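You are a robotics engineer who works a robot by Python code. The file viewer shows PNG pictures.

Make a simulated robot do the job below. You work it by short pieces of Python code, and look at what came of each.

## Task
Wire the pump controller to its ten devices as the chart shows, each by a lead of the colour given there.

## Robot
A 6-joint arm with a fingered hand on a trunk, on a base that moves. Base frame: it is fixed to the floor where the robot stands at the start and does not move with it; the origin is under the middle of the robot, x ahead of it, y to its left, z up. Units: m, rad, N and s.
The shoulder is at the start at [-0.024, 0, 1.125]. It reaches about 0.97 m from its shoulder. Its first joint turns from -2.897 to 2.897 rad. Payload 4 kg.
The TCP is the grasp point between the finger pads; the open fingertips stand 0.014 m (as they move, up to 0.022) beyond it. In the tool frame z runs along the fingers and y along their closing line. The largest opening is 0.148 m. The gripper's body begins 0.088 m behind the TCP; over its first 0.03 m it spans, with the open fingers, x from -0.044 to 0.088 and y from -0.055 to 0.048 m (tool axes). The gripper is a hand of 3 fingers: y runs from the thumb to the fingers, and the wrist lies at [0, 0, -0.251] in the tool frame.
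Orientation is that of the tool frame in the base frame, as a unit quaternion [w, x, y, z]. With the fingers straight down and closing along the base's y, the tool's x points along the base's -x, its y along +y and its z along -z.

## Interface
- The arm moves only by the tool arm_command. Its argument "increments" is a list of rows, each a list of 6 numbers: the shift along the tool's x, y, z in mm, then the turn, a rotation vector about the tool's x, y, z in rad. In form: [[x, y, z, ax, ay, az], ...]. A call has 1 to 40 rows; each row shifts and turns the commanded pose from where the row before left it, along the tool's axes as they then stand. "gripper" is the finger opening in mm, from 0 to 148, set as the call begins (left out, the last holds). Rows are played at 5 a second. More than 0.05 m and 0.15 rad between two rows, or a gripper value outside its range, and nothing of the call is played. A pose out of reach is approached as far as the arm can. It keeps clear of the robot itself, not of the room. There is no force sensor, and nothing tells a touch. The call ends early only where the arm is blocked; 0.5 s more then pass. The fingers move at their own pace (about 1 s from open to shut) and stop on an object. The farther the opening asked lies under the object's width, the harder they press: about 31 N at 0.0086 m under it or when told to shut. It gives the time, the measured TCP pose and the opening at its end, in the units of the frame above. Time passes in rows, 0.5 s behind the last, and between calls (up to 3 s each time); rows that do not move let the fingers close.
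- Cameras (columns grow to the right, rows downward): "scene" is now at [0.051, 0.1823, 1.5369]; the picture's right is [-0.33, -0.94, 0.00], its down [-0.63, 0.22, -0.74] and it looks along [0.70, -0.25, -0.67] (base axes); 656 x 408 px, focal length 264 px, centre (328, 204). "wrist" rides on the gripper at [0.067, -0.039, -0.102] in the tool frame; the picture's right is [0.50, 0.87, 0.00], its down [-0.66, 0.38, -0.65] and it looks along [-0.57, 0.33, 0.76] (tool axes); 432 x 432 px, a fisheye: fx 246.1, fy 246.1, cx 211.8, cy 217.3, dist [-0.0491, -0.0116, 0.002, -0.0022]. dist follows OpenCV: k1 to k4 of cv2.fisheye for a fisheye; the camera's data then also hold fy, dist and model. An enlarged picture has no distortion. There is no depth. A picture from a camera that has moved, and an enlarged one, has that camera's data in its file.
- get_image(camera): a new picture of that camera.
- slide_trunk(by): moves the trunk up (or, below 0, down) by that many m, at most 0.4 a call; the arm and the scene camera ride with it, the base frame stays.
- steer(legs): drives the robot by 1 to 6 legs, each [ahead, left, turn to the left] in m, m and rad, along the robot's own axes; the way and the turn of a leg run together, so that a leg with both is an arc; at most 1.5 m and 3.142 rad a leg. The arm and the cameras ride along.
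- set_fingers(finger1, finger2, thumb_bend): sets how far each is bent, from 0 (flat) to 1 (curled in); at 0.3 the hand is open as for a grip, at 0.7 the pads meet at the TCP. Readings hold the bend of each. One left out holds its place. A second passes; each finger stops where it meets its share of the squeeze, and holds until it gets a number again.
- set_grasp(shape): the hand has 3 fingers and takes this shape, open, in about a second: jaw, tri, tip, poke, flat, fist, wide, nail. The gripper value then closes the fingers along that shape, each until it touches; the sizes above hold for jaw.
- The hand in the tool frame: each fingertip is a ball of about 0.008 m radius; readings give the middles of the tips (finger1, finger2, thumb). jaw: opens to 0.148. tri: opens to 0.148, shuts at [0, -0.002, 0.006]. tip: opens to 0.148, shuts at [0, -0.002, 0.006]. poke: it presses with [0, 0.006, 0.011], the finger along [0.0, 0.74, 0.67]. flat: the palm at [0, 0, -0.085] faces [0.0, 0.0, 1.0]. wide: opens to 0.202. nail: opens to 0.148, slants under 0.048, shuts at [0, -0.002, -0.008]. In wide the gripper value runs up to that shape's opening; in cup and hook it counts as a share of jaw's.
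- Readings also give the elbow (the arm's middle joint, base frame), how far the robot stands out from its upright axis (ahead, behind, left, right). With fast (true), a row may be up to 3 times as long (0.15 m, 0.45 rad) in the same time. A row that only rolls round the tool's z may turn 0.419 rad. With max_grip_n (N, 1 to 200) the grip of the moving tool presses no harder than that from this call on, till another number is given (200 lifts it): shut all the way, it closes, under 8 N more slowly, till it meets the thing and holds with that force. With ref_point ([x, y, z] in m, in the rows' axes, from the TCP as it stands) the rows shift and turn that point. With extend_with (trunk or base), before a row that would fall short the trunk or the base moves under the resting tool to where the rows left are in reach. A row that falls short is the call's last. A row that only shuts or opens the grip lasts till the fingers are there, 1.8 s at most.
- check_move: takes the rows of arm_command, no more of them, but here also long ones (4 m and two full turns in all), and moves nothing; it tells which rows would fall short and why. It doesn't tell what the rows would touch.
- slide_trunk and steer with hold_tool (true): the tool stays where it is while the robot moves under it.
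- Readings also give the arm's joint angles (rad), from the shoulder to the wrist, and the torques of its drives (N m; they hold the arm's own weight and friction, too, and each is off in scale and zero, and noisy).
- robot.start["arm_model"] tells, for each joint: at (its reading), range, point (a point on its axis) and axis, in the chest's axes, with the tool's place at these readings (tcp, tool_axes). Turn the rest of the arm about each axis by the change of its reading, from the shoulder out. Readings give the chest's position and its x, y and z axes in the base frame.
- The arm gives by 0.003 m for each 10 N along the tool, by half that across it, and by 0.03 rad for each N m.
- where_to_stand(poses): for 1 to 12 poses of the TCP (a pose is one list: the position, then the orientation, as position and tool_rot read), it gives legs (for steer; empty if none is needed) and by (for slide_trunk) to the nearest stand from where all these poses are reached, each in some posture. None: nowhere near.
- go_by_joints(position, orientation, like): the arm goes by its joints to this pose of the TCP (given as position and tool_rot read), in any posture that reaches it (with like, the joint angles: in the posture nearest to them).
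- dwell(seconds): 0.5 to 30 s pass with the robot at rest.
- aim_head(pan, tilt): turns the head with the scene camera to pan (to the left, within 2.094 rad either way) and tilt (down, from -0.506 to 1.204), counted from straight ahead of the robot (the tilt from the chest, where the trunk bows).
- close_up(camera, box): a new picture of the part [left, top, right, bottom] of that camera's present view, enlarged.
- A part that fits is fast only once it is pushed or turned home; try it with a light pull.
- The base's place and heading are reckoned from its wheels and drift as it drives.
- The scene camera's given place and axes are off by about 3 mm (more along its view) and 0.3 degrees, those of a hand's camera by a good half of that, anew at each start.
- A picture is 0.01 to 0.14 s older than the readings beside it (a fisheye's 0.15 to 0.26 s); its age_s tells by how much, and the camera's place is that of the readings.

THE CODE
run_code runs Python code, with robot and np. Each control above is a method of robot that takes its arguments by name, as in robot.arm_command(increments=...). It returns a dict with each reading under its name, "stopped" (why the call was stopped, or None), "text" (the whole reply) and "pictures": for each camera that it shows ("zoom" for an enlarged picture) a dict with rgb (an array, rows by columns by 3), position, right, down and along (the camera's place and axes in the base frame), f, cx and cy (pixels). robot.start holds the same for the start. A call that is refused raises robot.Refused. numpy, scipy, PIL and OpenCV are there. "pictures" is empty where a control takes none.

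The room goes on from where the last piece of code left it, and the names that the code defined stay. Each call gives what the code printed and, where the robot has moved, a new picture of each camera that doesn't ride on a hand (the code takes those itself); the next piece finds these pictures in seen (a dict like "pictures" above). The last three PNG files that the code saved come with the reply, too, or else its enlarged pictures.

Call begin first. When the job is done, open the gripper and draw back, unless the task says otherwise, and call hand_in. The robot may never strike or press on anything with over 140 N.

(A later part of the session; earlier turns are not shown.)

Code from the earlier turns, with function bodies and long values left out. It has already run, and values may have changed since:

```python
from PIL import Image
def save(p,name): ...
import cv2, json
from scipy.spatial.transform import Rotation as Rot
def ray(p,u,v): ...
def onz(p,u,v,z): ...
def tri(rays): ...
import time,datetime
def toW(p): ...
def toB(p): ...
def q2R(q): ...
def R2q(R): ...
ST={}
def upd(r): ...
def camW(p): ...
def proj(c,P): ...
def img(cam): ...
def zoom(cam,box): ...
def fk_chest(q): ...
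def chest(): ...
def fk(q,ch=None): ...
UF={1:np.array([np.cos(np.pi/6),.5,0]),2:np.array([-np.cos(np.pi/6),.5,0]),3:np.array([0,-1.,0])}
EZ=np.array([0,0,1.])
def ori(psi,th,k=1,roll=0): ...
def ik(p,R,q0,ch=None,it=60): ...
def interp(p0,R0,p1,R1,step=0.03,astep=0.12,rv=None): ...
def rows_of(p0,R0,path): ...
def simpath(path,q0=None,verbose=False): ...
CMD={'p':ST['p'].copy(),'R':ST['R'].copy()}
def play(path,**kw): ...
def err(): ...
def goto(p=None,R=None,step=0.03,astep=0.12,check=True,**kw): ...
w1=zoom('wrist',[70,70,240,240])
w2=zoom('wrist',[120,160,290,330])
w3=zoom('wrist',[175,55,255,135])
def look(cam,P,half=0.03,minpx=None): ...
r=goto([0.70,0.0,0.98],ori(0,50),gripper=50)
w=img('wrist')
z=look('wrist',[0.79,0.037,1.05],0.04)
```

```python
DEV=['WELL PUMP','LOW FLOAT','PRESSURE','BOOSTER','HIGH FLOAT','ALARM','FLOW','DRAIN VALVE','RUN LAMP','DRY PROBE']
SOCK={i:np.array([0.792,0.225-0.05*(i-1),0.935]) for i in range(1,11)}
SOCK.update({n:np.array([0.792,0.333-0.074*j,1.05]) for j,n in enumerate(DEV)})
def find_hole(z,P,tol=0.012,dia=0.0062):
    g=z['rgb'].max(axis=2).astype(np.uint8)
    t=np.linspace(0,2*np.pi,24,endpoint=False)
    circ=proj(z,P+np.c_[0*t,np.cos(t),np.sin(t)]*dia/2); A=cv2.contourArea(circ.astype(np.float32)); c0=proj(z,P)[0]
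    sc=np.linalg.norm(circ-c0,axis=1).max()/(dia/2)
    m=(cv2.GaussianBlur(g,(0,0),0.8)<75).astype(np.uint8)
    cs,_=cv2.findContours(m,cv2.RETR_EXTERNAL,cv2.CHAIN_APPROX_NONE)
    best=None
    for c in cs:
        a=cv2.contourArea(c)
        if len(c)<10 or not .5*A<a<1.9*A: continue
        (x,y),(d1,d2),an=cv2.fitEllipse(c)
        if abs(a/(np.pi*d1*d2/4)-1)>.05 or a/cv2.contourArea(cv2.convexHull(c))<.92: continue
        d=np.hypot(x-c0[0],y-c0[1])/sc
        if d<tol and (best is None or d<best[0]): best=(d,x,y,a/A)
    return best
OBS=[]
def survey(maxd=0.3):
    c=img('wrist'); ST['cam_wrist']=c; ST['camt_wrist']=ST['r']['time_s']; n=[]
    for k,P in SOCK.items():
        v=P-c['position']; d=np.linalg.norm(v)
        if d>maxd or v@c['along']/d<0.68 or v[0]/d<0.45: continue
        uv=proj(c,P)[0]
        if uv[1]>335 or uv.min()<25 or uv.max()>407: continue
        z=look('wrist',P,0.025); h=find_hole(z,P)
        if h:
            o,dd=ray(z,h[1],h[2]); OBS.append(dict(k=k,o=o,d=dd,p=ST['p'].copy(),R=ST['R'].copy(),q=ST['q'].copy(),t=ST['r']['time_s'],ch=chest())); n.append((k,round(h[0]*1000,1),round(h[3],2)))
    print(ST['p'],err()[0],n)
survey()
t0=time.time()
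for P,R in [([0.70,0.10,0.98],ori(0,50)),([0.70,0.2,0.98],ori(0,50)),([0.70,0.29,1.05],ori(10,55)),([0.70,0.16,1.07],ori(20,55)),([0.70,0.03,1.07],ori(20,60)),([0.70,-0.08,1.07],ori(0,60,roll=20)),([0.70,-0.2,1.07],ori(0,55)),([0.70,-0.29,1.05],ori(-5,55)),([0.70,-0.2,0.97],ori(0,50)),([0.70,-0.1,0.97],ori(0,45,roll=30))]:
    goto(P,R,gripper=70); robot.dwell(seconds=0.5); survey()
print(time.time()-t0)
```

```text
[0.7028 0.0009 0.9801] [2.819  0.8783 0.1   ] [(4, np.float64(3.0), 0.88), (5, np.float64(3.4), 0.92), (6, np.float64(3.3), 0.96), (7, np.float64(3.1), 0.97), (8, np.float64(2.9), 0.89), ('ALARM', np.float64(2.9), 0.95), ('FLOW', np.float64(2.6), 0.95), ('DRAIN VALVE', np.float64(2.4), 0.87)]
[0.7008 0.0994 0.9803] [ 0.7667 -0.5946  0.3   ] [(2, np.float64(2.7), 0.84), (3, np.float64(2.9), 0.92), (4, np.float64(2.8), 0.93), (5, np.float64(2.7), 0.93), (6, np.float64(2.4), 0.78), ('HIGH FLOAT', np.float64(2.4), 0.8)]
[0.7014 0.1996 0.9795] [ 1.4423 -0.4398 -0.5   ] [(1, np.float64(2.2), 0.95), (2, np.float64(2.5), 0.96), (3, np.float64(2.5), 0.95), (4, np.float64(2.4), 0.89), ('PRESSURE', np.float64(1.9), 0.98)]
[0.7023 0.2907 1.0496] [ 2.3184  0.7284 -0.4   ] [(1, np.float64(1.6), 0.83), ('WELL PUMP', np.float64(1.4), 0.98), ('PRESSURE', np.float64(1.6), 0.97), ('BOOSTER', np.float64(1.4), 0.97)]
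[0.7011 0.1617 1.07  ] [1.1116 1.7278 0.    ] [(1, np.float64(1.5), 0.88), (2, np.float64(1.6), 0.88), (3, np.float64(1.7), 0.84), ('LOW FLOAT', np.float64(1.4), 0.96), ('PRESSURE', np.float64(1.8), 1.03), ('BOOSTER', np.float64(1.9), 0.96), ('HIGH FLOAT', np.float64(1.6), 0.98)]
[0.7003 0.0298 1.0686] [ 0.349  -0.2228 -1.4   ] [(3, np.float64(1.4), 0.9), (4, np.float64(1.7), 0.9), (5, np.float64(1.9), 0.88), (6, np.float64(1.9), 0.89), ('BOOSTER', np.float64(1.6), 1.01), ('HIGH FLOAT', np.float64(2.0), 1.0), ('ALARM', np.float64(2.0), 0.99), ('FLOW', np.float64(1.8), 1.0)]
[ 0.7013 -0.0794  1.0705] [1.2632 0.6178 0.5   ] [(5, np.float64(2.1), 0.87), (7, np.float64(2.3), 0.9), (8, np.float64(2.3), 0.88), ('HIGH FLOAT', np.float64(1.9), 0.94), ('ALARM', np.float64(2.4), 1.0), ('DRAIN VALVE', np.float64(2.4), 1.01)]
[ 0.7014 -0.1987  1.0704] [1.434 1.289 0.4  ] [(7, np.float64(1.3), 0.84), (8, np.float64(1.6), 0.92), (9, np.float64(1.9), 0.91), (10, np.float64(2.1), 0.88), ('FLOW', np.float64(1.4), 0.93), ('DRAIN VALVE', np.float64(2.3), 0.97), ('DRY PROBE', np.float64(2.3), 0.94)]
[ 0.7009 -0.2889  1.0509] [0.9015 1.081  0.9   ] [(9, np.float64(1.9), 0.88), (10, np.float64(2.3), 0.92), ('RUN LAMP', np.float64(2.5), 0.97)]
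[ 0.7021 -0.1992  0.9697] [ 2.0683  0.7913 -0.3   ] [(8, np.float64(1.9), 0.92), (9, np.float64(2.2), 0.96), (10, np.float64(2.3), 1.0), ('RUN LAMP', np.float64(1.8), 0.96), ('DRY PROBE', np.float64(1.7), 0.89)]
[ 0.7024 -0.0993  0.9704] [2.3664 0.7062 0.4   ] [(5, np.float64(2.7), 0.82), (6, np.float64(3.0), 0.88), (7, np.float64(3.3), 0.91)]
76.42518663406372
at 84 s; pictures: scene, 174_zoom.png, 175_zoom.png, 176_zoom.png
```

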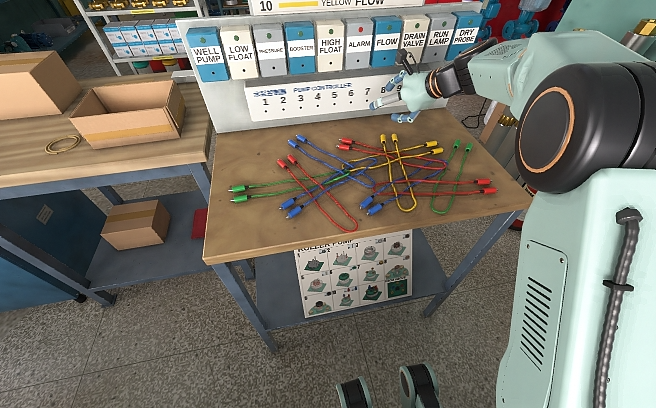

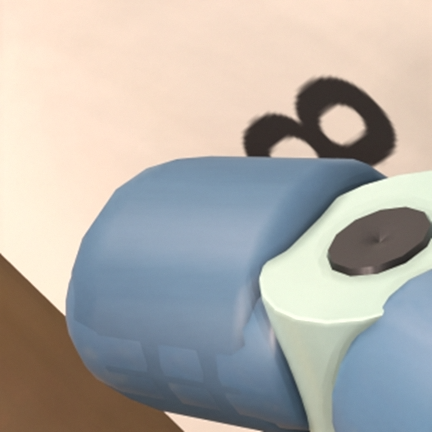

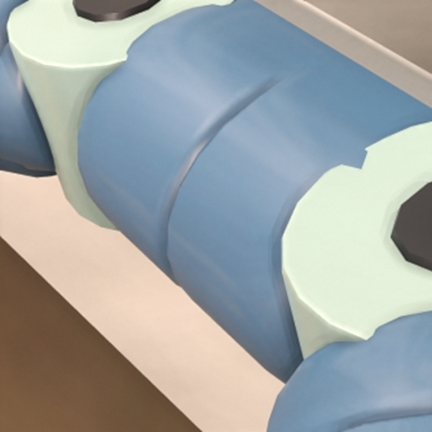

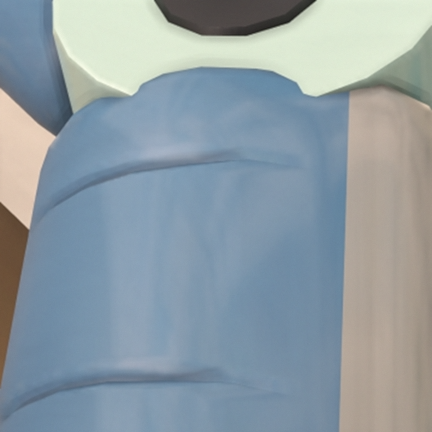

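```python
from scipy.optimize import least_squares
views=sorted(set(o['t'] for o in OBS))
def sock_model(x):
    # x: cx,cy,cz,yaw,spacing, dX,dY,dZ,dsp
    S={}; e=np.array([-np.sin(x[3]),np.cos(x[3]),0]); n=np.array([np.cos(x[3]),np.sin(x[3]),0])
    for i in range(1,11): S[i]=x[:3]+e*x[4]*(5.5-i)
    for j,k in enumerate(DEV): S[k]=x[:3]+n*x[5]+e*(x[6]+x[8]*(4.5-j))+EZ*x[7]
    return S
def resid(x,pv=True):
    S=sock_model(x[:9]); ht=x[9:12]; hr=Rot.from_rotvec(x[12:15]).as_matrix(); out=[]
    V=x[15:].reshape(-1,6)
    for o in OBS:
        v=V[views.index(o['t'])]
        ot=o['R'].T@(o['o']-o['p'])+ht; dt=hr@(o['R'].T@o['d'])
        R=Rot.from_rotvec(v[3:]).as_matrix()@o['R']
        oo=o['p']+v[:3]+R@ot; dd=R@dt
        out+=list(np.cross(S[o['k']]-oo,dd)/0.0001)
    out+=list(V[:,:3].ravel()/0.0006)+list(V[:,3:].ravel()/0.002)+list(ht/0.002)+list(x[12:15]/0.003)
    return np.array(out)
x0=np.r_[0.792,0,0.935,0,0.05,0,0,0.115,0.074,np.zeros(6+6*len(views))]
sol=least_squares(resid,x0,loss='soft_l1',x_scale=1e-3)
x=sol.x; print(x[:9],x[9:12]*1000,np.degrees(x[12:15]))
print(np.std(resid(x)[:3*len(OBS)])*0.1,'mm')
V=x[15:].reshape(-1,6)
for t,v in zip(views,V):
    o=[o for o in OBS if o['t']==t][0]
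    print(o['p'],v[:3]*1000,np.degrees(v[3:]),'fk',(fk(o['q'],o['ch'])[0]-o['p'])*1000)
cov=np.linalg.inv(sol.jac.T@sol.jac); print(np.sqrt(np.diag(cov))[:15]*1000)
Image.new('RGB',(8,8)).save('n.png')
```

```text
[ 0.7898  0.0006  0.9342 -0.0005  0.05   -0.0001  0.      0.115   0.0739] [ 0.7116 -2.6142  0.2785] [-0.1495 -0.0562 -0.0349]
0.02099626509036137 mm
[0.7028 0.0009 0.9801] [-0.3781  1.2357  0.1697] [-0.0856 -0.0256  0.1227] fk [ 1.0731  0.1775 -0.7407]
[0.7008 0.0994 0.9803] [-0.2092  0.2742  0.9545] [-0.0055 -0.0922 -0.0569] fk [ 2.1167  0.3085 -1.0502]
[0.7014 0.1996 0.9795] [ 0.346  -0.1243 -1.1005] [ 0.0263  0.0201 -0.0144] fk [ 1.7543 -0.2853 -1.1975]
[0.7023 0.2907 1.0496] [ 0.0732 -0.5484 -0.3692] [ 0.0751  0.0341 -0.0217] fk [ 0.7267  1.0992 -2.4284]
[0.7011 0.1617 1.07  ] [ 0.0086 -0.1051  0.2667] [-0.0292  0.0121  0.0189] fk [ 0.8864 -1.5289 -1.7794]
[0.7003 0.0298 1.0686] [-0.342   0.5662 -0.7471] [-0.0078  0.0332  0.0223] fk [ 1.629  -0.4475 -0.204 ]
[ 0.7013 -0.0794  1.0705] [-0.2213 -0.0668 -0.008 ] [0.0046 0.0092 0.0347] fk [ 0.8863 -0.2085 -0.6169]
[ 0.7014 -0.1987  1.0704] [ 0.3953 -0.0957 -0.4431] [-0.0456  0.0814 -0.0383] fk [ 1.284  -0.6047 -1.1601]
[ 0.7009 -0.2889  1.0509] [ 0.4694 -0.7929  0.4466] [-0.0101 -0.0241 -0.0384] fk [ 1.2912 -1.1292 -0.394 ]
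[ 0.7021 -0.1992  0.9697] [-0.4113 -0.077   0.3092] [-0.0264 -0.0538 -0.0294] fk [ 1.4606 -0.095  -1.3671]
[ 0.7024 -0.0993  0.9704] [0.3175 0.1493 0.1283] [ 0.0106 -0.0135 -0.0098] fk [ 1.2061 -0.8663 -1.16  ]
[1.4249 1.0391 1.0391 1.2789 0.0732 0.2875 0.0677 0.1876 0.1078 1.0872 1.1168 1.2067 1.6246 2.0666 1.0145]
at 84 s; pictures: n.png
```

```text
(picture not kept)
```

```python
SOCK=sock_model(x[:9]); HT=x[9:12].copy(); HR=Rot.from_rotvec(x[12:15]).as_matrix()
def fixcam(c):
    R,p=ST['R'],ST['p']; c=dict(c)
    c['position']=c['position']+R@HT; M=R@HR@R.T
    for k in ('right','down','along'): c[k]=M@c[k]
    return c
def img(cam):
    c=camW(robot.get_image(camera=cam)['pictures'][cam]); return fixcam(c) if cam=='wrist' else c
def zoom(cam,box):
    c=camW(robot.close_up(camera=cam,box=[float(b) for b in box])['pictures']['zoom']); return fixcam(c) if cam=='wrist' else c
goto([0.62,0.0,1.0],ori(0,30))
for b in [0.5,0.55,0.6,0.62,0.64,0.66,0.68]:
    r=upd(robot.set_fingers(finger1=b,finger2=b,thumb_bend=b)); F=np.array(r['fingertips'])
    print(b,r['bend'],r['finger_gap'],r['shape'],np.hypot(F[:,0],F[:,1]),F[:,2])
robot.set_fingers(finger1=0.5,finger2=0.5,thumb_bend=0.5)
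for b in [0.7,0.75,0.8,0.9]:
    r=upd(robot.set_fingers(finger1=b)); F=np.array(r['fingertips'])
    print(b,r['bend'],F[0])
r=upd(robot.set_fingers(finger1=0.55))
r=upd(robot.set_fingers(finger2=0.65,thumb_bend=0.65))
print(r['text'])
w=img('wrist'); save(w,'w.png')
```

```text
0.5 [0.5, 0.5, 0.5] 0.0621 fingers [0.0445 0.0443 0.0449] [0.0061 0.0057 0.0061]
0.55 [0.55, 0.55, 0.55] 0.0475 fingers [0.0362 0.0357 0.0361] [0.0067 0.0061 0.0058]
0.6 [0.6, 0.6, 0.6] 0.031 fingers [0.0266 0.0263 0.027 ] [0.0059 0.006  0.0058]
0.62 [0.62, 0.62, 0.62] 0.0244 fingers [0.0226 0.0223 0.0228] [0.0057 0.006  0.0066]
0.64 [0.64, 0.64, 0.64] 0.018 fingers [0.0198 0.0194 0.0191] [0.0056 0.0055 0.0056]
0.66 [0.66, 0.66, 0.66] 0.0119 fingers [0.0165 0.0152 0.0147] [0.0053 0.0057 0.0053]
0.68 [0.68, 0.68, 0.68] 0.0048 fingers [0.0125 0.0119 0.0107] [0.0053 0.0061 0.0054]
0.7 [0.68, 0.5, 0.5] [0.0088 0.0057 0.006 ]
0.75 [0.75, 0.5, 0.5] [ 0.      0.0002 -0.0012]
0.8 [0.8, 0.5, 0.5] [-0.007  -0.0043 -0.0089]
0.9 [0.9, 0.5, 0.38] [-0.015  -0.009  -0.0267]
time_s: 99.7
position: [0.7489, 0.1893, 0.9995]
tool_rot: [0.0, 0.833, 0.49, 0.257]
finger_gap: 0.0324
shape: fingers
bend: [0.55, 0.64, 0.65]
fingertips: [[0.0304, 0.0174, 0.0066], [-0.0157, 0.009, 0.006], [0.0004, -0.0169, 0.0054]]
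joint angles: [-0.01, 0.171, 0.0, 1.382, -0.012, 0.838, 1.061]
joint torques: [0.01, -18.2, -0.07, -8.0, 0.14, -0.51, 0.11]
elbow: [0.3461, -0.0549, 1.2545]
trunk travel left (down, up): [-0.075, 0.242]
robot x, y, heading: [0.2156, -0.1321, 0.536]
stands out: [0.674, 0.316, 0.348, 0.26]
chest position: [0.1677, -0.1629, 0.9286]
chest axes: [[0.836, 0.5, -0.2262], [-0.5133, 0.8582, 0.0], [0.1941, 0.1161, 0.9741]]
head pan, tilt: [-0.202, 0.852]
at 100 s; pictures: scene, w.png
```

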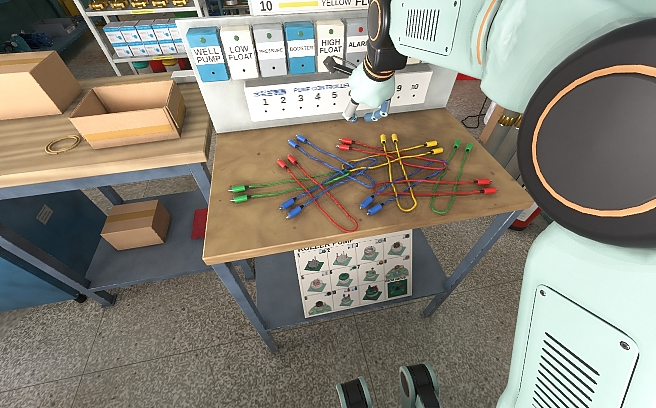

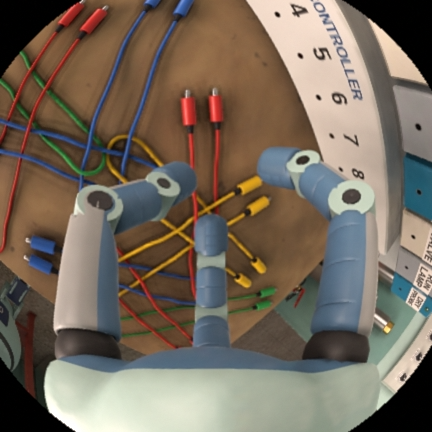

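```python
from scipy.ndimage import map_coordinates, gaussian_filter1d
PL=dict(R=0.0075,L=0.032,Lp=0.0095,Rp=0.0025,fil=0.0008)
def cmask(rgb,col):
    h=cv2.cvtColor(cv2.GaussianBlur(rgb,(0,0),0.7),cv2.COLOR_RGB2HSV); H=h[...,0].astype(int)*2;S=h[...,1]/255.;V=h[...,2]
    if col=='red': m=((H<14)|(H>340))&(S>.42)&(V>60)
    if col=='yellow': m=(H>37)&(H<62)&(S>.58)&(V>75)
    if col=='green': m=(H>90)&(H<160)&(S>.42)&(V>40)
    if col=='blue': m=(H>214)&(H<240)&(S>.50)&(V>55)
    return m.astype(np.uint8)
def basis(a):
    e1=np.cross(a,EZ if abs(a[2])<.9 else [1.,0,0]); e1/=np.linalg.norm(e1); return e1,np.cross(a,e1)
TT=np.linspace(0,2*np.pi,60,endpoint=False)
def plug_hull(c,C,a,R=None,L=None):
    R=R or PL['R']; L=L or PL['L']; f=PL['fil']; e1,e2=basis(a); ring=np.outer(np.cos(TT),e1)+np.outer(np.sin(TT),e2)
    P=np.vstack([C+a*s*(L/2-dl)+ring*(R-dr) for s in(-1,1) for dl,dr in((0,f),(f,0))])
    uv=proj(c,P); i=cv2.convexHull(uv.astype(np.float32),returnPoints=False)[:,0]
    return uv[i]
def sdist(poly,pts):
    d=np.roll(poly,-1,0)-poly; l=np.linalg.norm(d,axis=1); k=l>1e-6
    n=np.c_[d[:,1],-d[:,0]][k]/l[k,None]; p=poly[k]
    n*=np.sign(np.sum(n*(p-poly.mean(0)),1))[:,None]
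    return (pts@n.T-np.sum(n*p,1)).max(1)
def edges(c,col,poly,rng=12,N=110):
    if '_m'+col not in c:
        m=cmask(c['rgb'],col); c['_m'+col]=cv2.morphologyEx(m,cv2.MORPH_CLOSE,np.ones((3,3),np.uint8)).astype(float); c['_f']=c['rgb'].astype(float)
    m=c['_m'+col]; P=np.vstack([poly,poly[:1]]); s=np.r_[0,np.cumsum(np.linalg.norm(np.diff(P,axis=0),axis=1))]
    at=lambda t:np.c_[np.interp(t%s[-1],s,P[:,0]),np.interp(t%s[-1],s,P[:,1])]
    t=np.linspace(0,s[-1],N,endpoint=False); p=at(t); d=at(t+1.5)-at(t-1.5); n=np.c_[d[:,1],-d[:,0]]; n/=np.linalg.norm(n,axis=1)[:,None]
    n*=np.sign(np.sum(n*(p-poly.mean(0)),1))[:,None]
    ks=np.arange(-rng-5,rng+5.01,0.5); out=[]
    for pp,nn in zip(p,n):
        xy=pp+np.outer(ks,nn)
        if xy.min()<0 or xy[:,0].max()>m.shape[1]-1 or xy[:,1].max()>m.shape[0]-1: continue
        v=map_coordinates(m,xy.T[::-1],order=1)>.5
        cand=[i for i in range(9,len(ks)-10) if v[i] and not v[i+1] and v[i-7:i+1].all() and not v[i+1:i+8].any()]
        if not cand: continue
        i=min(cand,key=lambda i:abs(ks[i]))
        pr=np.array([map_coordinates(c['_f'][...,ch],xy.T[::-1],order=1) for ch in range(3)])
        g=np.linalg.norm(gaussian_filter1d(pr,1.5,axis=1,order=1),axis=0)
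        j=i-5+np.argmax(g[i-5:i+7]); den=g[j-1]-2*g[j]+g[j+1]
        off=np.clip(0.5*(g[j-1]-g[j+1])/den,-1,1) if den<0 else 0
        out.append(pp+nn*(ks[j]+.5*off))
    return np.array(out).reshape(-1,2)+0.5
def ang2a(y,p): return np.array([np.cos(y)*np.cos(p),np.sin(y)*np.cos(p),np.sin(p)])
def a2ang(a): return np.arctan2(a[1],a[0]),np.arcsin(a[2])
def fit_plug(cams,col,C,a,zfix=None,dims=False,rngs=(25,12,6,3),prior=None):
    x=np.r_[C,a2ang(a),PL['R'],PL['L']]; x00=x.copy()
    free=[0,1,3] if zfix is not None else [0,1,2,3,4]
    if zfix is not None: x[2]=zfix; x[4]=0
    if dims: free+=[5,6]
    for rg in rngs:
        E=[edges(c,col,plug_hull(c,x[:3],ang2a(x[3],x[4]),x[5],x[6])-.5,rg) for c in cams]
        def res(y):
            xx=x.copy(); xx[free]=y; aa=ang2a(xx[3],xx[4])
            o=[sdist(plug_hull(c,xx[:3],aa,xx[5],xx[6]),e) for c,e in zip(cams,E) if len(e)]
            o.append((xx[:3]-x00[:3])/0.02); o.append((xx[3:5]-x00[3:5])/0.5)
            if prior: o.append(prior(xx[:3],aa))
            return np.concatenate(o)
        s=least_squares(res,x[free],loss='cauchy',f_scale=max(0.6,rg/5),x_scale=np.array([1e-3]*3+[.05]*2+[1e-3]*2)[free],diff_step=None)
        x[free]=s.x
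    rr=s.fun[:sum(len(e) for e in E)]
    return dict(C=x[:3].copy(),a=ang2a(x[3],x[4]),yaw=np.degrees(x[3]),pitch=np.degrees(x[4]),R=x[5],L=x[6],n=int((np.abs(rr)<1.5).sum()),med=float(np.median(np.abs(rr))) if len(rr) else 9,E=E)
def draw(c,fits,ie=0,pts=()):
    im=c['rgb'].copy()
    for f in fits:
        h=plug_hull(c,f['C'],f['a'],f['R'],f['L'])-.5
        cv2.polylines(im,[np.round(h*16).astype(np.int32)],True,(255,255,255),1,cv2.LINE_AA,4)
        if 'E' in f and ie is not None:
            for e in f['E'][ie]: cv2.circle(im,tuple(np.round(e-.5).astype(int)),1,(0,0,0),-1)
        t=proj(c,f['C']+f['a']*(f['L']/2+PL['Lp']))[0]-.5; cv2.drawMarker(im,tuple(np.round(t).astype(int)),(255,0,255),cv2.MARKER_CROSS,9,1)
    for P in pts:
        t=proj(c,P)[0]-.5; cv2.drawMarker(im,tuple(np.round(t).astype(int)),(0,255,255),cv2.MARKER_TILTED_CROSS,9,1)
    return im
def show(ims,name='m.png'):
    ims=[i['rgb'] if isinstance(i,dict) else i for i in ims]; H=max(i.shape[0] for i in ims)
    Image.fromarray(np.hstack([np.pad(i,((0,H-i.shape[0]),(0,0),(0,0))) for i in ims])).save(name)
C0=np.array([0.7175,-0.001,0.847]); a0=ang2a(np.radians(60.5),0)
VW=[]
for P,R in [([0.70,-0.01,0.90],ori(0,20)),([0.68,-0.03,0.90],ori(60,35)),([0.70,0.02,0.90],ori(-50,30)),([0.68,0.02,0.90],ori(0,50))]:
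    goto(P,R,gripper=100); upd(robot.dwell(seconds=0.5)); VW.append(look('wrist',C0,0.035))
f=fit_plug(VW,'red',C0,a0,dims=True)
print({k:v for k,v in f.items() if k!='E'})
show([draw(c,[f],i) for i,c in enumerate(VW)])
```

```text
{'C': array([0.7117, 0.0036, 0.8569]), 'a': array([ 0.4889,  0.8724, -0.0007]), 'yaw': np.float64(60.733953073258526), 'pitch': np.float64(-0.04145305650650439), 'R': np.float64(0.006984176511087191), 'L': np.float64(0.030121421195728613), 'n': 203, 'med': 0.21070903071694147}
at 111 s; pictures: scene, m.png
```

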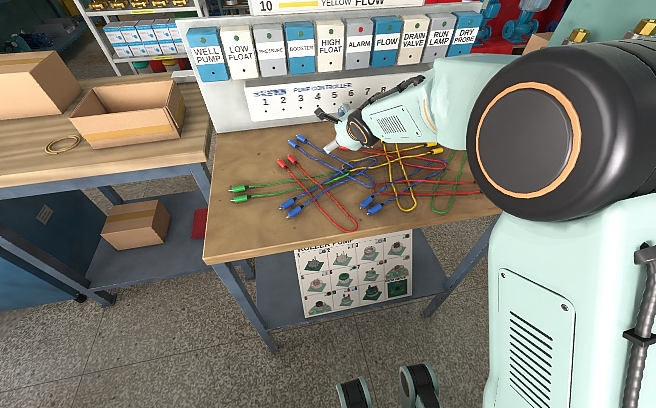

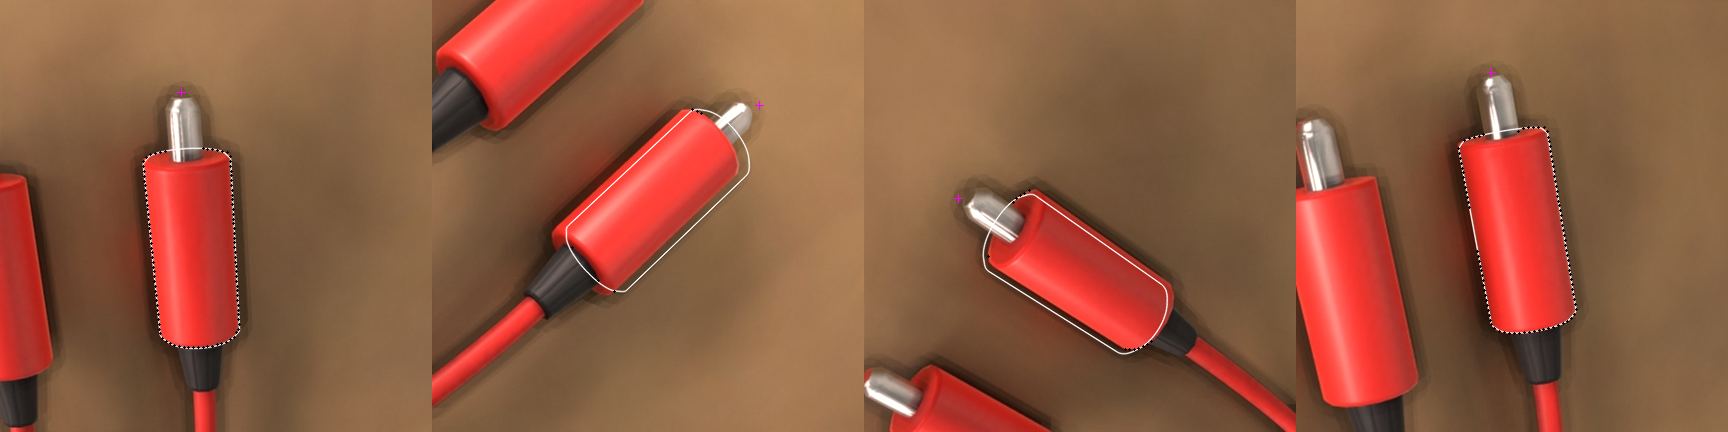

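```python
PL.update(R=0.007,L=0.030,Lp=0.009)
C0=f['C'].copy(); a0=f['a'].copy()
PO=[]
def nice(f): return 'C %s yaw %.1f pitch %.1f n %d med %.2f'%(f['C'],f['yaw'],f['pitch'],f['n'],f['med'])
ims=[]
for P,R in [([0.70,0.02,0.90],ori(-50,30)),([0.70,0.02,0.91],ori(-85,5)),([0.69,0.0,0.91],ori(-20,40)),([0.70,-0.01,0.90],ori(0,10)),([0.68,-0.03,0.90],ori(60,35)),([0.69,-0.02,0.91],ori(90,30)),([0.69,-0.02,0.91],ori(130,0)),([0.68,-0.0,0.91],ori(170,-15)),([0.68,0.0,0.91],ori(200,-20)),([0.69,-0.02,0.91],ori(100,10)),([0.68,-0.01,0.91],ori(30,45))]:
    try: goto(P,R,gripper=100)
    except RuntimeError as e: print('skip',P); continue
    upd(robot.dwell(seconds=0.5)); c=look('wrist',C0,0.035)
    g=fit_plug([c],'red',C0,a0); print(nice(g),err()[0]); ims.append(draw(c,[g])[::2,::2])
    PO.append(dict(g=g,p=ST['p'].copy(),R=ST['R'].copy(),c=c))
show(ims)
```

```text
C [0.712  0.0033 0.8552] yaw 60.4 pitch -6.1 n 102 med 0.29 [ 1.2689 -0.9248 -0.2   ]
[[-0.1867  0.7015  0.      0.7271 -0.4705  1.2958  2.2712]
 [-0.1706  0.7771  0.      0.5557 -0.4063  1.4209  2.2884]
 [-0.1529  0.9807  0.      0.1202 -0.3483  1.6751  2.2704]
 [-0.1336  0.9761  0.      0.1202 -0.2876  1.7179  2.3442]
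 [-0.1131  0.9726  0.      0.1202 -0.2258  1.756   2.4193]
 [-0.0916  0.9701  0.      0.1202 -0.1632  1.7898  2.4956]
 [-0.0692  0.9686  0.      0.1202 -0.0999  1.8195  2.5725]]
skip [0.7, 0.02, 0.91]
C [0.7121 0.0048 0.8557] yaw 60.3 pitch -1.0 n 97 med 0.16 [ 1.8418 -1.2763 -1.1   ]
C [0.7114 0.0042 0.8573] yaw 60.4 pitch -3.0 n 104 med 0.38 [ 0.9088 -0.4567 -0.3   ]
C [0.7114 0.0027 0.8552] yaw 62.4 pitch 3.2 n 84 med 0.11 [ 2.0322 -0.614  -0.8   ]
[[ 0.252   0.705   0.      0.7723  0.6544  1.3704 -0.4612]
 [ 0.2455  0.8009  0.      0.5715  0.6303  1.5077 -0.4792]
 [ 0.2371  1.0996  0.     -0.0518  0.6275  1.8229 -0.3727]
 [ 0.2267  1.0991  0.     -0.0518  0.6016  1.876  -0.4619]
 [ 0.2146  1.0984  0.     -0.0518  0.5705  1.9277 -0.5537]]
skip [0.69, -0.02, 0.91]
[[ 0.2431  0.6768  0.      0.8178  0.6236  1.3289 -0.4669]
 [ 0.2283  0.7246  0.      0.7046  0.5679  1.4075 -0.5067]
 [ 0.2121  0.7827  0.      0.5706  0.5139  1.4953 -0.5466]
 [ 0.1945  0.8729  0.      0.3706  0.4625  1.6137 -0.5779]
 [ 0.1759  1.0769  0.     -0.066   0.4199  1.8433 -0.5699]
 [ 0.1561  1.0719  0.     -0.066   0.3625  1.8674 -0.6654]
 [ 0.1356  1.0673  0.     -0.066   0.304   1.8872 -0.7618]
 [ 0.1143  1.0632  0.     -0.066   0.2448  1.9027 -0.8587]
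 [ 0.0925  1.0596  0.     -0.066   0.185   1.9137 -0.9557]
 [ 0.0704  1.0567  0.     -0.066   0.1251  1.9202 -1.0528]
 [ 0.0481  1.0543  0.     -0.066   0.0653  1.9222 -1.1498]
 [ 0.0257  1.0526  0.     -0.066   0.0058  1.9198 -1.2468]]
skip [0.69, -0.02, 0.91]
C [0.7156 0.0026 0.856 ] yaw 52.4 pitch -16.5 n 65 med 0.45 [ 2.1711  1.8506 -0.4   ]
C [0.7134 0.0007 0.8558] yaw 61.3 pitch 2.7 n 94 med 0.15 [ 2.5309  1.2845 -0.8   ]
[[ 0.0412  0.5329  0.      0.9745  0.1379  1.105  -2.4164]
 [ 0.0372  0.555   0.      0.9284  0.1172  1.1488 -2.2916]
 [ 0.0342  0.5804  0.      0.8763  0.1006  1.1974 -2.1702]
 [ 0.0323  0.6094  0.      0.8174  0.0881  1.2507 -2.0521]
 [ 0.0316  0.6427  0.      0.7503  0.0794  1.3091 -1.9366]
 [ 0.0321  0.6814  0.      0.6725  0.0745  1.3734 -1.8234]
 [ 0.0337  0.7283  0.      0.5785  0.0732  1.4462 -1.7115]
 [ 0.0364  0.7915  0.      0.4511  0.0752  1.5362 -1.5998]
 [ 0.0401  0.9152  0.      0.1981  0.0812  1.6905 -1.4834]
 [ 0.0449  0.9176  0.      0.1981  0.089   1.7131 -1.3776]
 [ 0.0507  0.9201  0.      0.1981  0.0996  1.733  -1.2722]
 [ 0.0573  0.9228  0.      0.1981  0.1126  1.752  -1.1673]
 [ 0.0647  0.9256  0.      0.1981  0.1278  1.7698 -1.0625]
 [ 0.0728  0.9285  0.      0.1981  0.145   1.7862 -0.958 ]
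 [ 0.0816  0.9315  0.      0.1981  0.164   1.8011 -0.8536]
 [ 0.0909  0.9346  0.      0.1981  0.1847  1.8143 -0.7492]]
skip [0.69, -0.02, 0.91]
C [0.711  0.0025 0.8557] yaw 62.4 pitch 2.9 n 95 med 0.10 [ 1.9587  0.4289 -0.2   ]
at 133 s; pictures: scene, m.png
```

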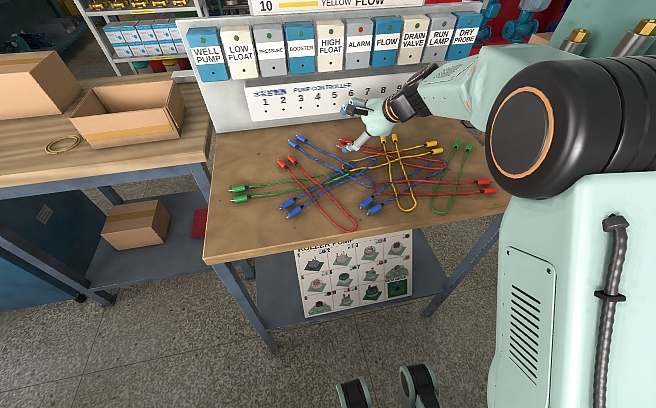

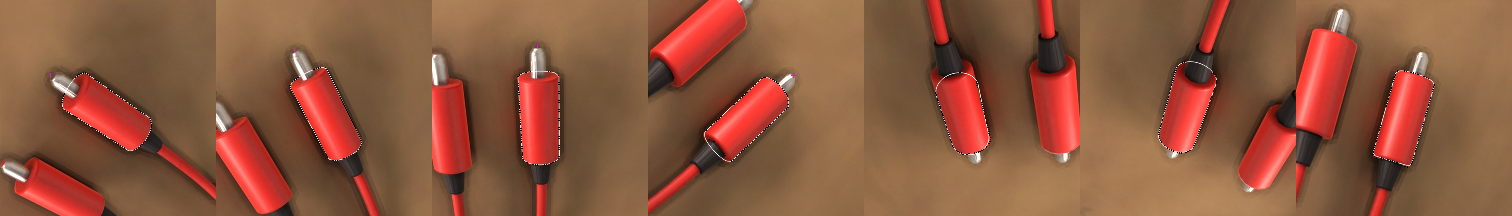

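```python
def plug_hull(c,C,a,R=None,L=None,f=None):
    R=R or PL['R']; L=L or PL['L']; f=PL['fil'] if f is None else f; e1,e2=basis(a); ring=np.outer(np.cos(TT),e1)+np.outer(np.sin(TT),e2)
    P=np.vstack([C+a*s*(L/2-dl)+ring*(R-dr) for s in(-1,1) for dl,dr in((0,f),(.293*f,.293*f),(f,0))])
    uv=proj(c,P); i=cv2.convexHull(uv.astype(np.float32),returnPoints=False)[:,0]
    return uv[i]
use=[0,1,2,3,4,5,6]
for o in PO:
    o['g']=fit_plug([o['c']],'red',o['g']['C'],a0,prior=lambda C,a:(a-a0)/0.001)
    print(nice(o['g']))
def res2(y):
    out=[]
    for i,o in enumerate(PO):
        out.append(sdist(plug_hull(o['c'],y[4+3*i:7+3*i],ang2a(y[3],0),y[0],y[1],y[2]),o['g']['E'][0]))
    out.append([(y[1]-0.030)/1e-5])
    return np.concatenate(out)
y0=np.r_[0.007,0.03,0.0008,np.radians(60.7),np.concatenate([o['g']['C'] for o in PO])]
s=least_squares(res2,y0,loss='cauchy',f_scale=0.5,x_scale=1e-3)
print(s.x[:3]*1000,np.degrees(s.x[3]),np.median(np.abs(s.fun))); Cs=s.x[4:].reshape(-1,3); print(Cs)
# C_true = C_i + R_i*dh + k*(C_i-cam_i)
A=[];b=[]
for o,C in zip(PO,Cs):
    A.append(np.c_[np.eye(3),-o['R'],-(C-o['c']['position'])]); b.append(C)
A=np.vstack(A);b=np.concatenate(b); y=np.linalg.lstsq(A,b,rcond=None)[0]; print(y, (A@y-b)*1000, np.sqrt(np.diag(np.linalg.inv(A.T@A)))*0.6)
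y=np.linalg.lstsq(A[:,:6],b,rcond=None)[0]; print(y, (A[:,:6]@y-b)*1000)
show([draw(o['c'],[o['g']]) for o in PO[3:6]])
```

```text
C [0.7121 0.0034 0.8556] yaw 60.7 pitch -0.0 n 103 med 0.37
C [0.7122 0.0047 0.8555] yaw 60.7 pitch -0.0 n 101 med 0.11
C [0.7113 0.004  0.857 ] yaw 60.7 pitch -0.0 n 103 med 0.29
C [0.7111 0.0026 0.8556] yaw 60.7 pitch -0.0 n 90 med 0.15
C [ 0.7135 -0.0005  0.8567] yaw 60.7 pitch -0.0 n 94 med 0.18
C [0.7133 0.0007 0.8559] yaw 60.8 pitch -0.0 n 90 med 0.10
C [0.7112 0.0024 0.8554] yaw 60.7 pitch 0.5 n 91 med 0.08
[ 7.0206 30.      0.2855] 60.75053297407424 0.11822312905728438
[[0.7118 0.0027 0.8542]
 [0.7124 0.0041 0.8542]
 [0.7112 0.0035 0.8557]
 [0.7114 0.0025 0.8551]
 [0.7144 0.     0.8556]
 [0.7139 0.0014 0.8551]
 [0.7114 0.0022 0.8549]]
[ 0.7119  0.0018  0.8568 -0.0025  0.0033  0.0051 -0.0428] [ 0.5932  0.1287  0.7349 -0.5423 -0.6681  0.0898 -0.15   -0.076  -0.2455  0.1363  0.0688 -0.2103 -0.5085  0.4889 -0.1229  0.4843 -0.3372  0.4632 -0.013
  0.395  -0.7091] [ 0.3901  0.2563  0.7971  1.359   0.7336  2.6998 18.0817]
[ 0.7123  0.002   0.8562  0.0006  0.0017 -0.001 ] [ 0.9724  0.563   0.4636 -0.1405 -0.9305  0.3418 -0.1305 -0.3998 -0.6809 -0.3503 -0.4427 -0.4494 -0.7446  0.5484  0.0059  0.3625  0.0743  0.6771  0.0309
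  0.5872 -0.3581]
at 133 s; pictures: m.png
```

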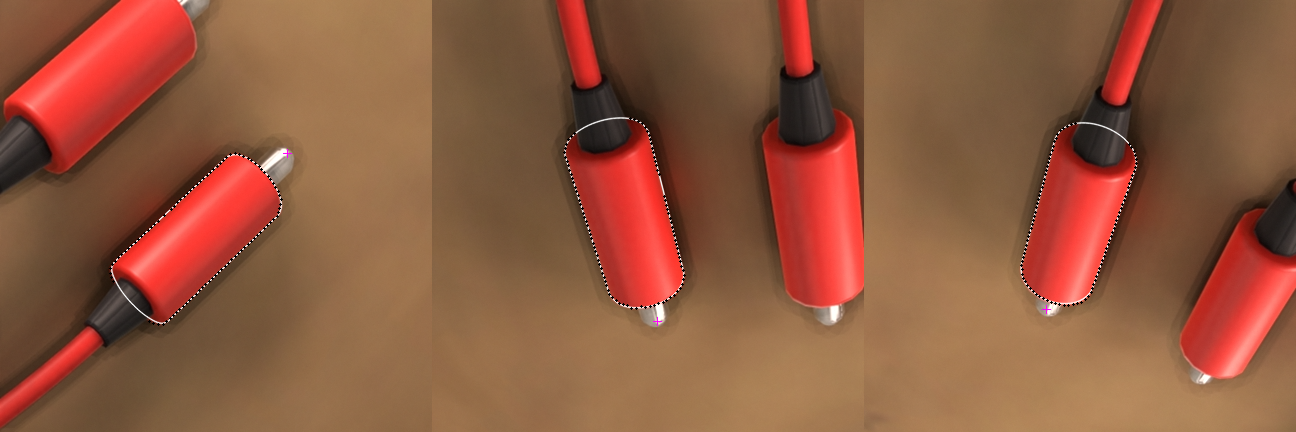

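```python
PL.update(R=0.00702,L=0.030,fil=0.0004,Lp=0.0095)
HT=HT+np.array([0.0006,0.0016,-0.0008]); print(HT)
ZT=0.8495; ZP=ZT+0.007
goto([0.60,0.0,1.02],ori(0,45),gripper=70)
def resync():
    CMD['p'],CMD['R']=ST['p'].copy(),ST['R'].copy()
r=upd(robot.steer(legs=[[0.07,0,0]])); print(r['text']); resync()
BRD=np.array([0.7898,0.0006,0.9345,-0.0005])
def set_board(b):
    global BRD,SOCK
    BRD=np.array(b,float); SOCK=sock_model(np.r_[BRD,0.05,0,0,0.115,0.074])
set_board(BRD)
def holes(maxd=0.3,keys=None,tol=0.012,maxn=8,near=None):
    c=img('wrist'); ST['cam_wrist']=c; ST['camt_wrist']=ST['r']['time_s']; out=[]
    ks=list(keys or SOCK.keys())
    if near is not None: ks.sort(key=lambda k:np.linalg.norm(SOCK[k]-near))
    for k in ks:
        P=SOCK[k]; v=P-c['position']; d=np.linalg.norm(v)
        if k in USED or d>maxd or v@c['along']/d<0.66 or v[0]/d<0.35: continue
        uv=proj(c,P)[0]
        if uv[1]>335 or uv.min()<20 or uv.max()>412: continue
        z=look('wrist',P,0.022); h=find_hole(z,P,tol)
        if h: out.append((k,)+ray(z,h[1],h[2])+(z,))
        if len(out)>=maxn: break
    return out
USED=set()
def fit_board(obs):
    def rs(b):
        S=sock_model(np.r_[b,0.05,0,0,0.115,0.074])
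        return np.concatenate([np.cross(S[k]-o,d) for k,o,d,_ in obs])/0.0005
    s=least_squares(rs,BRD,loss='soft_l1',x_scale=1e-3); return s.x,np.abs(s.fun).max()*0.5
ob=[]
for P in [[0.68,0.18,1.03],[0.68,0.0,1.03],[0.68,-0.18,1.03]]:
    goto(P,ori(0,50)); upd(robot.dwell(seconds=0.5)); h=holes(); print([a[0] for a in h],fit_board(h)); ob+=h
b,e=fit_board(ob); print(b,e); set_board(b)
goto([0.55,-0.25,1.15],ori(0,20))
robot.aim_head(pan=-0.25,tilt=0.8)
show([ob[0][3]])
```

```text
[ 0.0013 -0.001  -0.0005]
time_s: 135.8
position: [0.7904, 0.2136, 1.0199]
tool_rot: [-0.003, 0.795, 0.47, 0.384]
finger_gap: 0.0694
shape: jaw
bend: [0.51, 0.51, 0.51]
fingertips: [[0.0366, 0.0218, 0.0061], [-0.0374, 0.022, 0.0055], [0.0004, -0.0437, 0.0067]]
joint angles: [-0.005, -0.019, 0.0, 1.712, -0.007, 0.433, 1.054]
joint torques: [0.03, -14.34, 0.25, -7.97, 0.17, -0.73, 0.11]
elbow: [0.351, -0.0515, 1.278]
trunk travel left (down, up): [-0.076, 0.241]
robot x, y, heading: [0.2761, -0.1008, 0.542]
stands out: [0.647, 0.317, 0.348, 0.26]
chest position: [0.2267, -0.128, 0.9304]
chest axes: [[0.8348, 0.5021, -0.226], [-0.5154, 0.8569, 0.0], [0.1937, 0.1165, 0.9741]]
head pan, tilt: [-0.202, 0.852]
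[1, 2, 3, 'PRESSURE'] (array([ 0.7912, -0.0005,  0.9359, -0.0005]), np.float64(0.04088077638247922))
[3, 4, 5, 6, 7, 'HIGH FLOAT', 'ALARM'] (array([ 0.79  , -0.0001,  0.9352, -0.0001]), np.float64(0.1460930587979213))
[7, 8, 9, 10, 'DRAIN VALVE'] (array([ 0.7913, -0.0008,  0.9351, -0.0015]), np.float64(0.08291715027466257))
[ 0.7907 -0.0005  0.9353 -0.0021] 0.8691979180147497
at 145 s; pictures: scene, m.png
```

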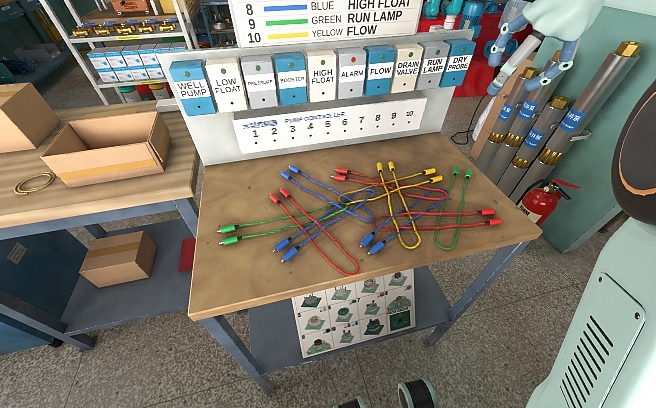

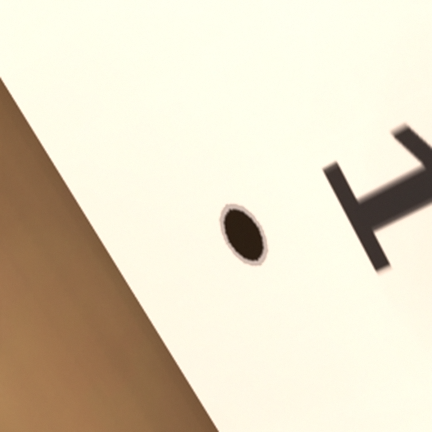

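```python
set_board([0.7907,-0.0005,0.9353,-0.0009]); ZT=0.850; ZP=0.857
XR=(0.38,0.83); YR=(-0.40,0.40); SC=1500
def ortho(z=0.855,name='o.png',marks=()):
    s=img('scene'); H=int((XR[1]-XR[0])*SC); Wd=int((YR[1]-YR[0])*SC)
    out=np.zeros((H,Wd,3),np.uint8)
    X,Y=np.meshgrid(XR[1]-(np.arange(H)+.5)/SC,YR[1]-(np.arange(Wd)+.5)/SC,indexing='ij')
    for j in range(3):
        sl=(slice(0,H),slice(Wd*j//3,Wd*(j+1)//3))
        P=np.c_[X[sl].ravel(),Y[sl].ravel(),np.full(X[sl].size,z)]
        uv=proj(s,P[::37]); b=[max(0,uv[:,0].min()-2),max(0,uv[:,1].min()-2),min(656,uv[:,0].max()+2),min(408,uv[:,1].max()+2)]
        c=zoom('scene',b); uv=(proj(c,P)-.5).astype(np.float32).reshape(X[sl].shape+(2,))
        out[sl]=cv2.remap(c['rgb'],uv[...,0],uv[...,1],cv2.INTER_LINEAR)
    ST['ortho']=out.copy()
    for xx in np.arange(0.4,0.81,0.1):
        v=int((XR[1]-xx)*SC); cv2.putText(out,'%.1f'%xx,(2,v),0,.45,(255,255,255),1)
        for yy in np.arange(-0.3,0.31,0.1):
            u=int((YR[1]-yy)*SC); cv2.drawMarker(out,(u,v),(255,255,255),cv2.MARKER_CROSS,7,1); cv2.putText(out,'%.1f'%yy,(u-12,H-4),0,.45,(255,255,255),1)
    for n,P in marks: cv2.putText(out,str(n),(int((YR[1]-P[1])*SC),int((XR[1]-P[0])*SC)),0,.45,(255,255,255),1)
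    if name: Image.fromarray(out).save(name)
    return out
def blobs():
    o=ST['ortho']; L=[]
    for col in ['red','blue','green','yellow']:
        m=cv2.morphologyEx(cmask(o,col),cv2.MORPH_CLOSE,np.ones((3,3),np.uint8))
        m=cv2.morphologyEx(m,cv2.MORPH_OPEN,cv2.getStructuringElement(cv2.MORPH_ELLIPSE,(15,15)))
        n,lab,st,ce=cv2.connectedComponentsWithStats(m)
        for i in range(1,n):
            if not 550<st[i,4]<2200: continue
            v,u=np.nonzero(lab==i); P=np.c_[XR[1]-(v+.5)/SC,YR[1]-(u+.5)/SC]; c=P.mean(0)
            if abs(c[1])>.385 or not .385<c[0]<.81: continue
            ev,E=np.linalg.eigh(np.cov(P.T)); d=E[:,1]
            def dark(sg):
                q=c+np.outer(np.linspace(.018,.025,5),sg*d); vv=np.clip(((XR[1]-q[:,0])*SC).astype(int),0,o.shape[0]-1); uu=np.clip(((YR[1]-q[:,1])*SC).astype(int),0,o.shape[1]-1)
                return o[vv,uu].max(1).mean()
            if dark(1)<dark(-1): d=-d
            L.append((col,c,np.degrees(np.arctan2(d[1],d[0])),st[i,4]))
    for l in L: print(l[0],np.round(l[1],3),round(l[2]),l[3])
    return L
ortho(); B=blobs()
```

```text
red [0.715 0.003] 55 1648
red [0.687 0.018] 57 1691
red [0.665 0.174] 20 1246
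red [0.651 0.203] 24 1173
red [ 0.476 -0.296] -90 1356
red [ 0.444 -0.292] -87 1315
blue [0.755 0.134] 29 1109
blue [0.734 0.162] 29 953
blue [0.502 0.201] 123 1041
blue [0.474 0.187] 125 1017
blue [0.469 0.016] 126 1019
blue [0.445 0.003] 115 1014
green [ 0.639 -0.314] -45 950
green [ 0.617 -0.34 ] -46 950
green [0.575 0.315] 90 1246
green [0.54 0.31] 92 1263
yellow [ 0.707 -0.107] -15 1104
yellow [ 0.703 -0.142] -14 1037
yellow [ 0.652 -0.239] -76 1561
yellow [ 0.617 -0.242] -74 1371
at 145 s; pictures: o.png
```

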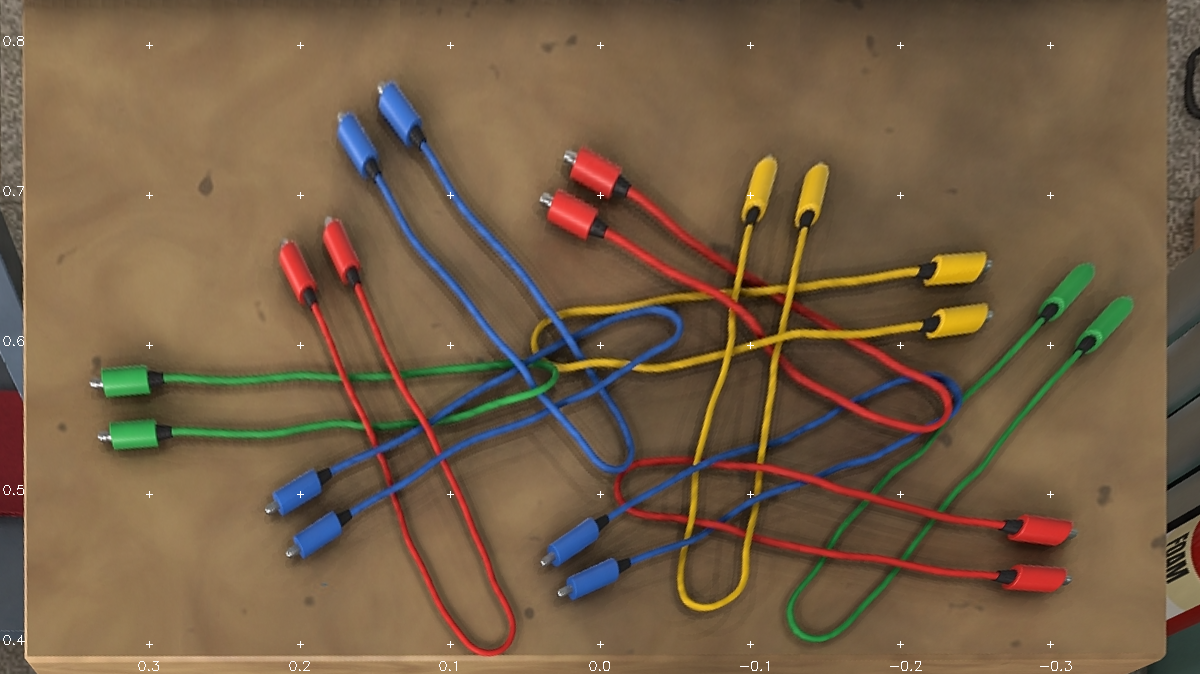

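```python
za=look('scene',[0.58,0.02,0.855],0.06); save(za,'a.png')
zb=look('scene',[0.61,-0.11,0.855],0.06); save(zb,'b.png')
zc=look('scene',[0.55,0.13,0.855],0.06); save(zc,'c.png')
```

```text
at 145 s; pictures: a.png, b.png, c.png
```

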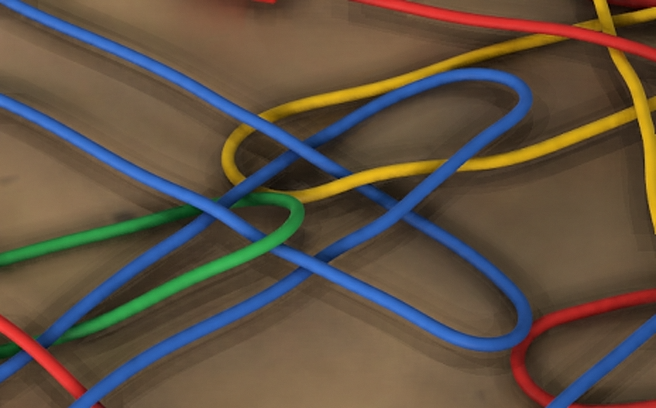

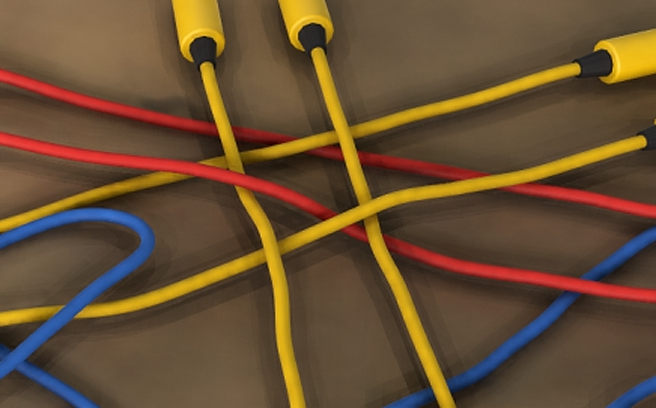

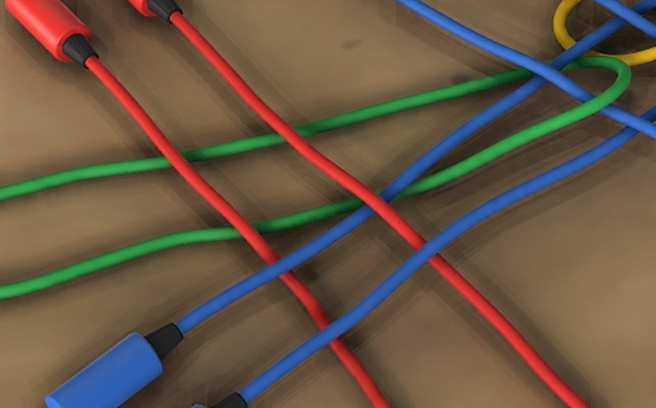

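```python
def rb(b): return 0.0445-0.181*(b-0.5)
def pinch_off(b=0.65): return -UF[1]*0.5*rb(b)+np.array([0,0,0.006])
def tcp_for(Pp,R,b=0.65): return np.array(Pp)-R@pinch_off(b)
def fing(f1=None,f2=None,th=None):
    kw={k:float(v) for k,v in dict(finger1=f1,finger2=f2,thumb_bend=th).items() if v is not None}
    r=upd(robot.set_fingers(**kw)); return r
def tipsW(): return ST['p']+np.array(ST['r']['fingertips'])@ST['R'].T
def ball(im,c,P,r=0.008,col=(255,255,0)):
    v=P-c['position']; v/=np.linalg.norm(v); e1,e2=basis(v)
    uv=proj(c,P+r*(np.outer(np.cos(TT),e1)+np.outer(np.sin(TT),e2)))-.5
    cv2.polylines(im,[np.round(uv*16).astype(np.int32)],True,col,1,cv2.LINE_AA,4); return im
R=ori(29,50); C=np.array([0.732,0.162,ZP]); a=ang2a(np.radians(29),0)
goto([0.62,0.1,1.02],ori(20,45))
goto(tcp_for(C+[0,0,0.05],R),R)
fing(0.58,0.625,0.625)
upd(robot.dwell(seconds=0.5))
c=look('wrist',C,0.04); g=fit_plug([c],'blue',C,a,zfix=ZP); print(nice(g),err(),ST['q'])
c2=look('wrist',ST['p'],0.04); im=c2['rgb'].copy()
for P in tipsW(): ball(im,c2,P)
show([img('wrist'),draw(c,[g]),im])
```

```text
C [0.7307 0.1606 0.857 ] yaw 28.9 pitch 0.0 n 1 med 0.00 (array([ 0.4102, -1.4005,  0.4978]), array([-0.1338,  0.0886,  0.1473])) [-0.148  0.286  0.     1.62   0.965  0.309 -0.161]
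at 151 s; pictures: scene, m.png
```

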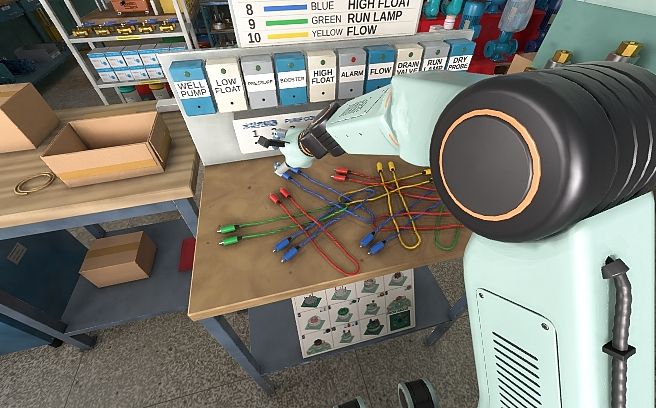

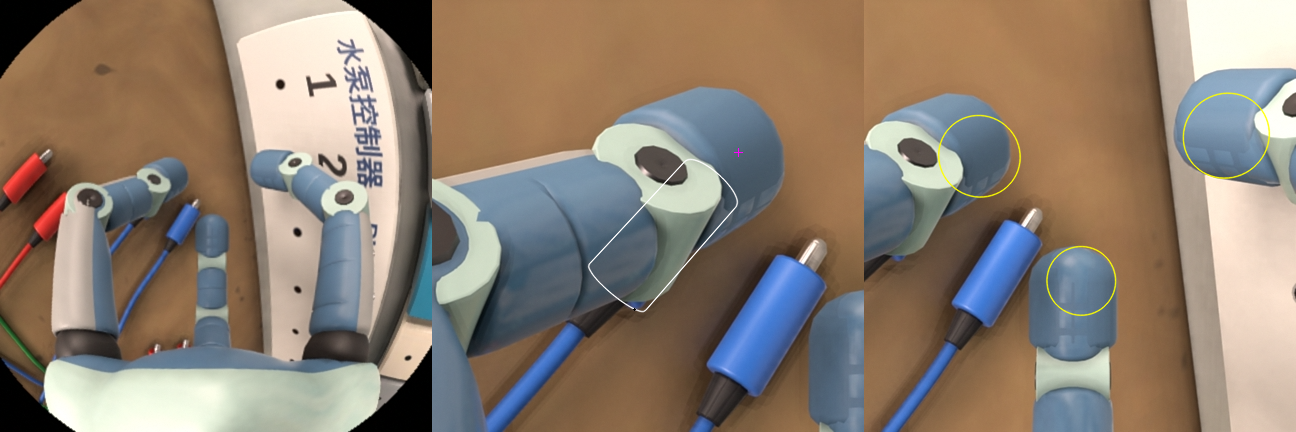

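```python
c=img('wrist'); CAMT=ST['R'].T@(c['position']-ST['p']); print(CAMT)
for b_,nm in [(0.625,'f2')]:
    P=ST['p']+ST['R']@(UF[2]*rb(b_)+[0,0,.006]); print(proj(c2,P),ST['r']['fingertips'])
def hover_pose(C,R,d=0.045):
    v=R@(CAMT-np.array([0.004,0.004,0.006])); v/=np.linalg.norm(v)
    return C+v*d-R@np.array([0.004,0.004,0.006])
goto(hover_pose(C,R),R); upd(robot.dwell(seconds=0.5))
c=look('wrist',C,0.04); g=fit_plug([c],'blue',C,a,zfix=ZP); print(nice(g),err(),ST['q'])
g2=fit_plug([c],'blue',g['C'],g['a']); print(nice(g2))
show([img('wrist'),draw(c,[g])])
```

```text
[ 0.0686 -0.0415 -0.1023]
[[213.6009 279.739 ]] [[0.0286, 0.016, 0.0049], [-0.0189, 0.0119, 0.0061], [0.0002, -0.0227, 0.0062]]
C [0.7327 0.1638 0.857 ] yaw 31.6 pitch 0.0 n 74 med 0.23 (array([-0.1076,  0.4664,  0.9242]), array([-0.0196,  0.1602,  0.1206])) [-0.18   0.237  0.     1.796  1.37   0.229 -0.567]
C [0.7332 0.1626 0.8553] yaw 19.8 pitch -14.5 n 80 med 0.58
at 153 s; pictures: scene, m.png
```

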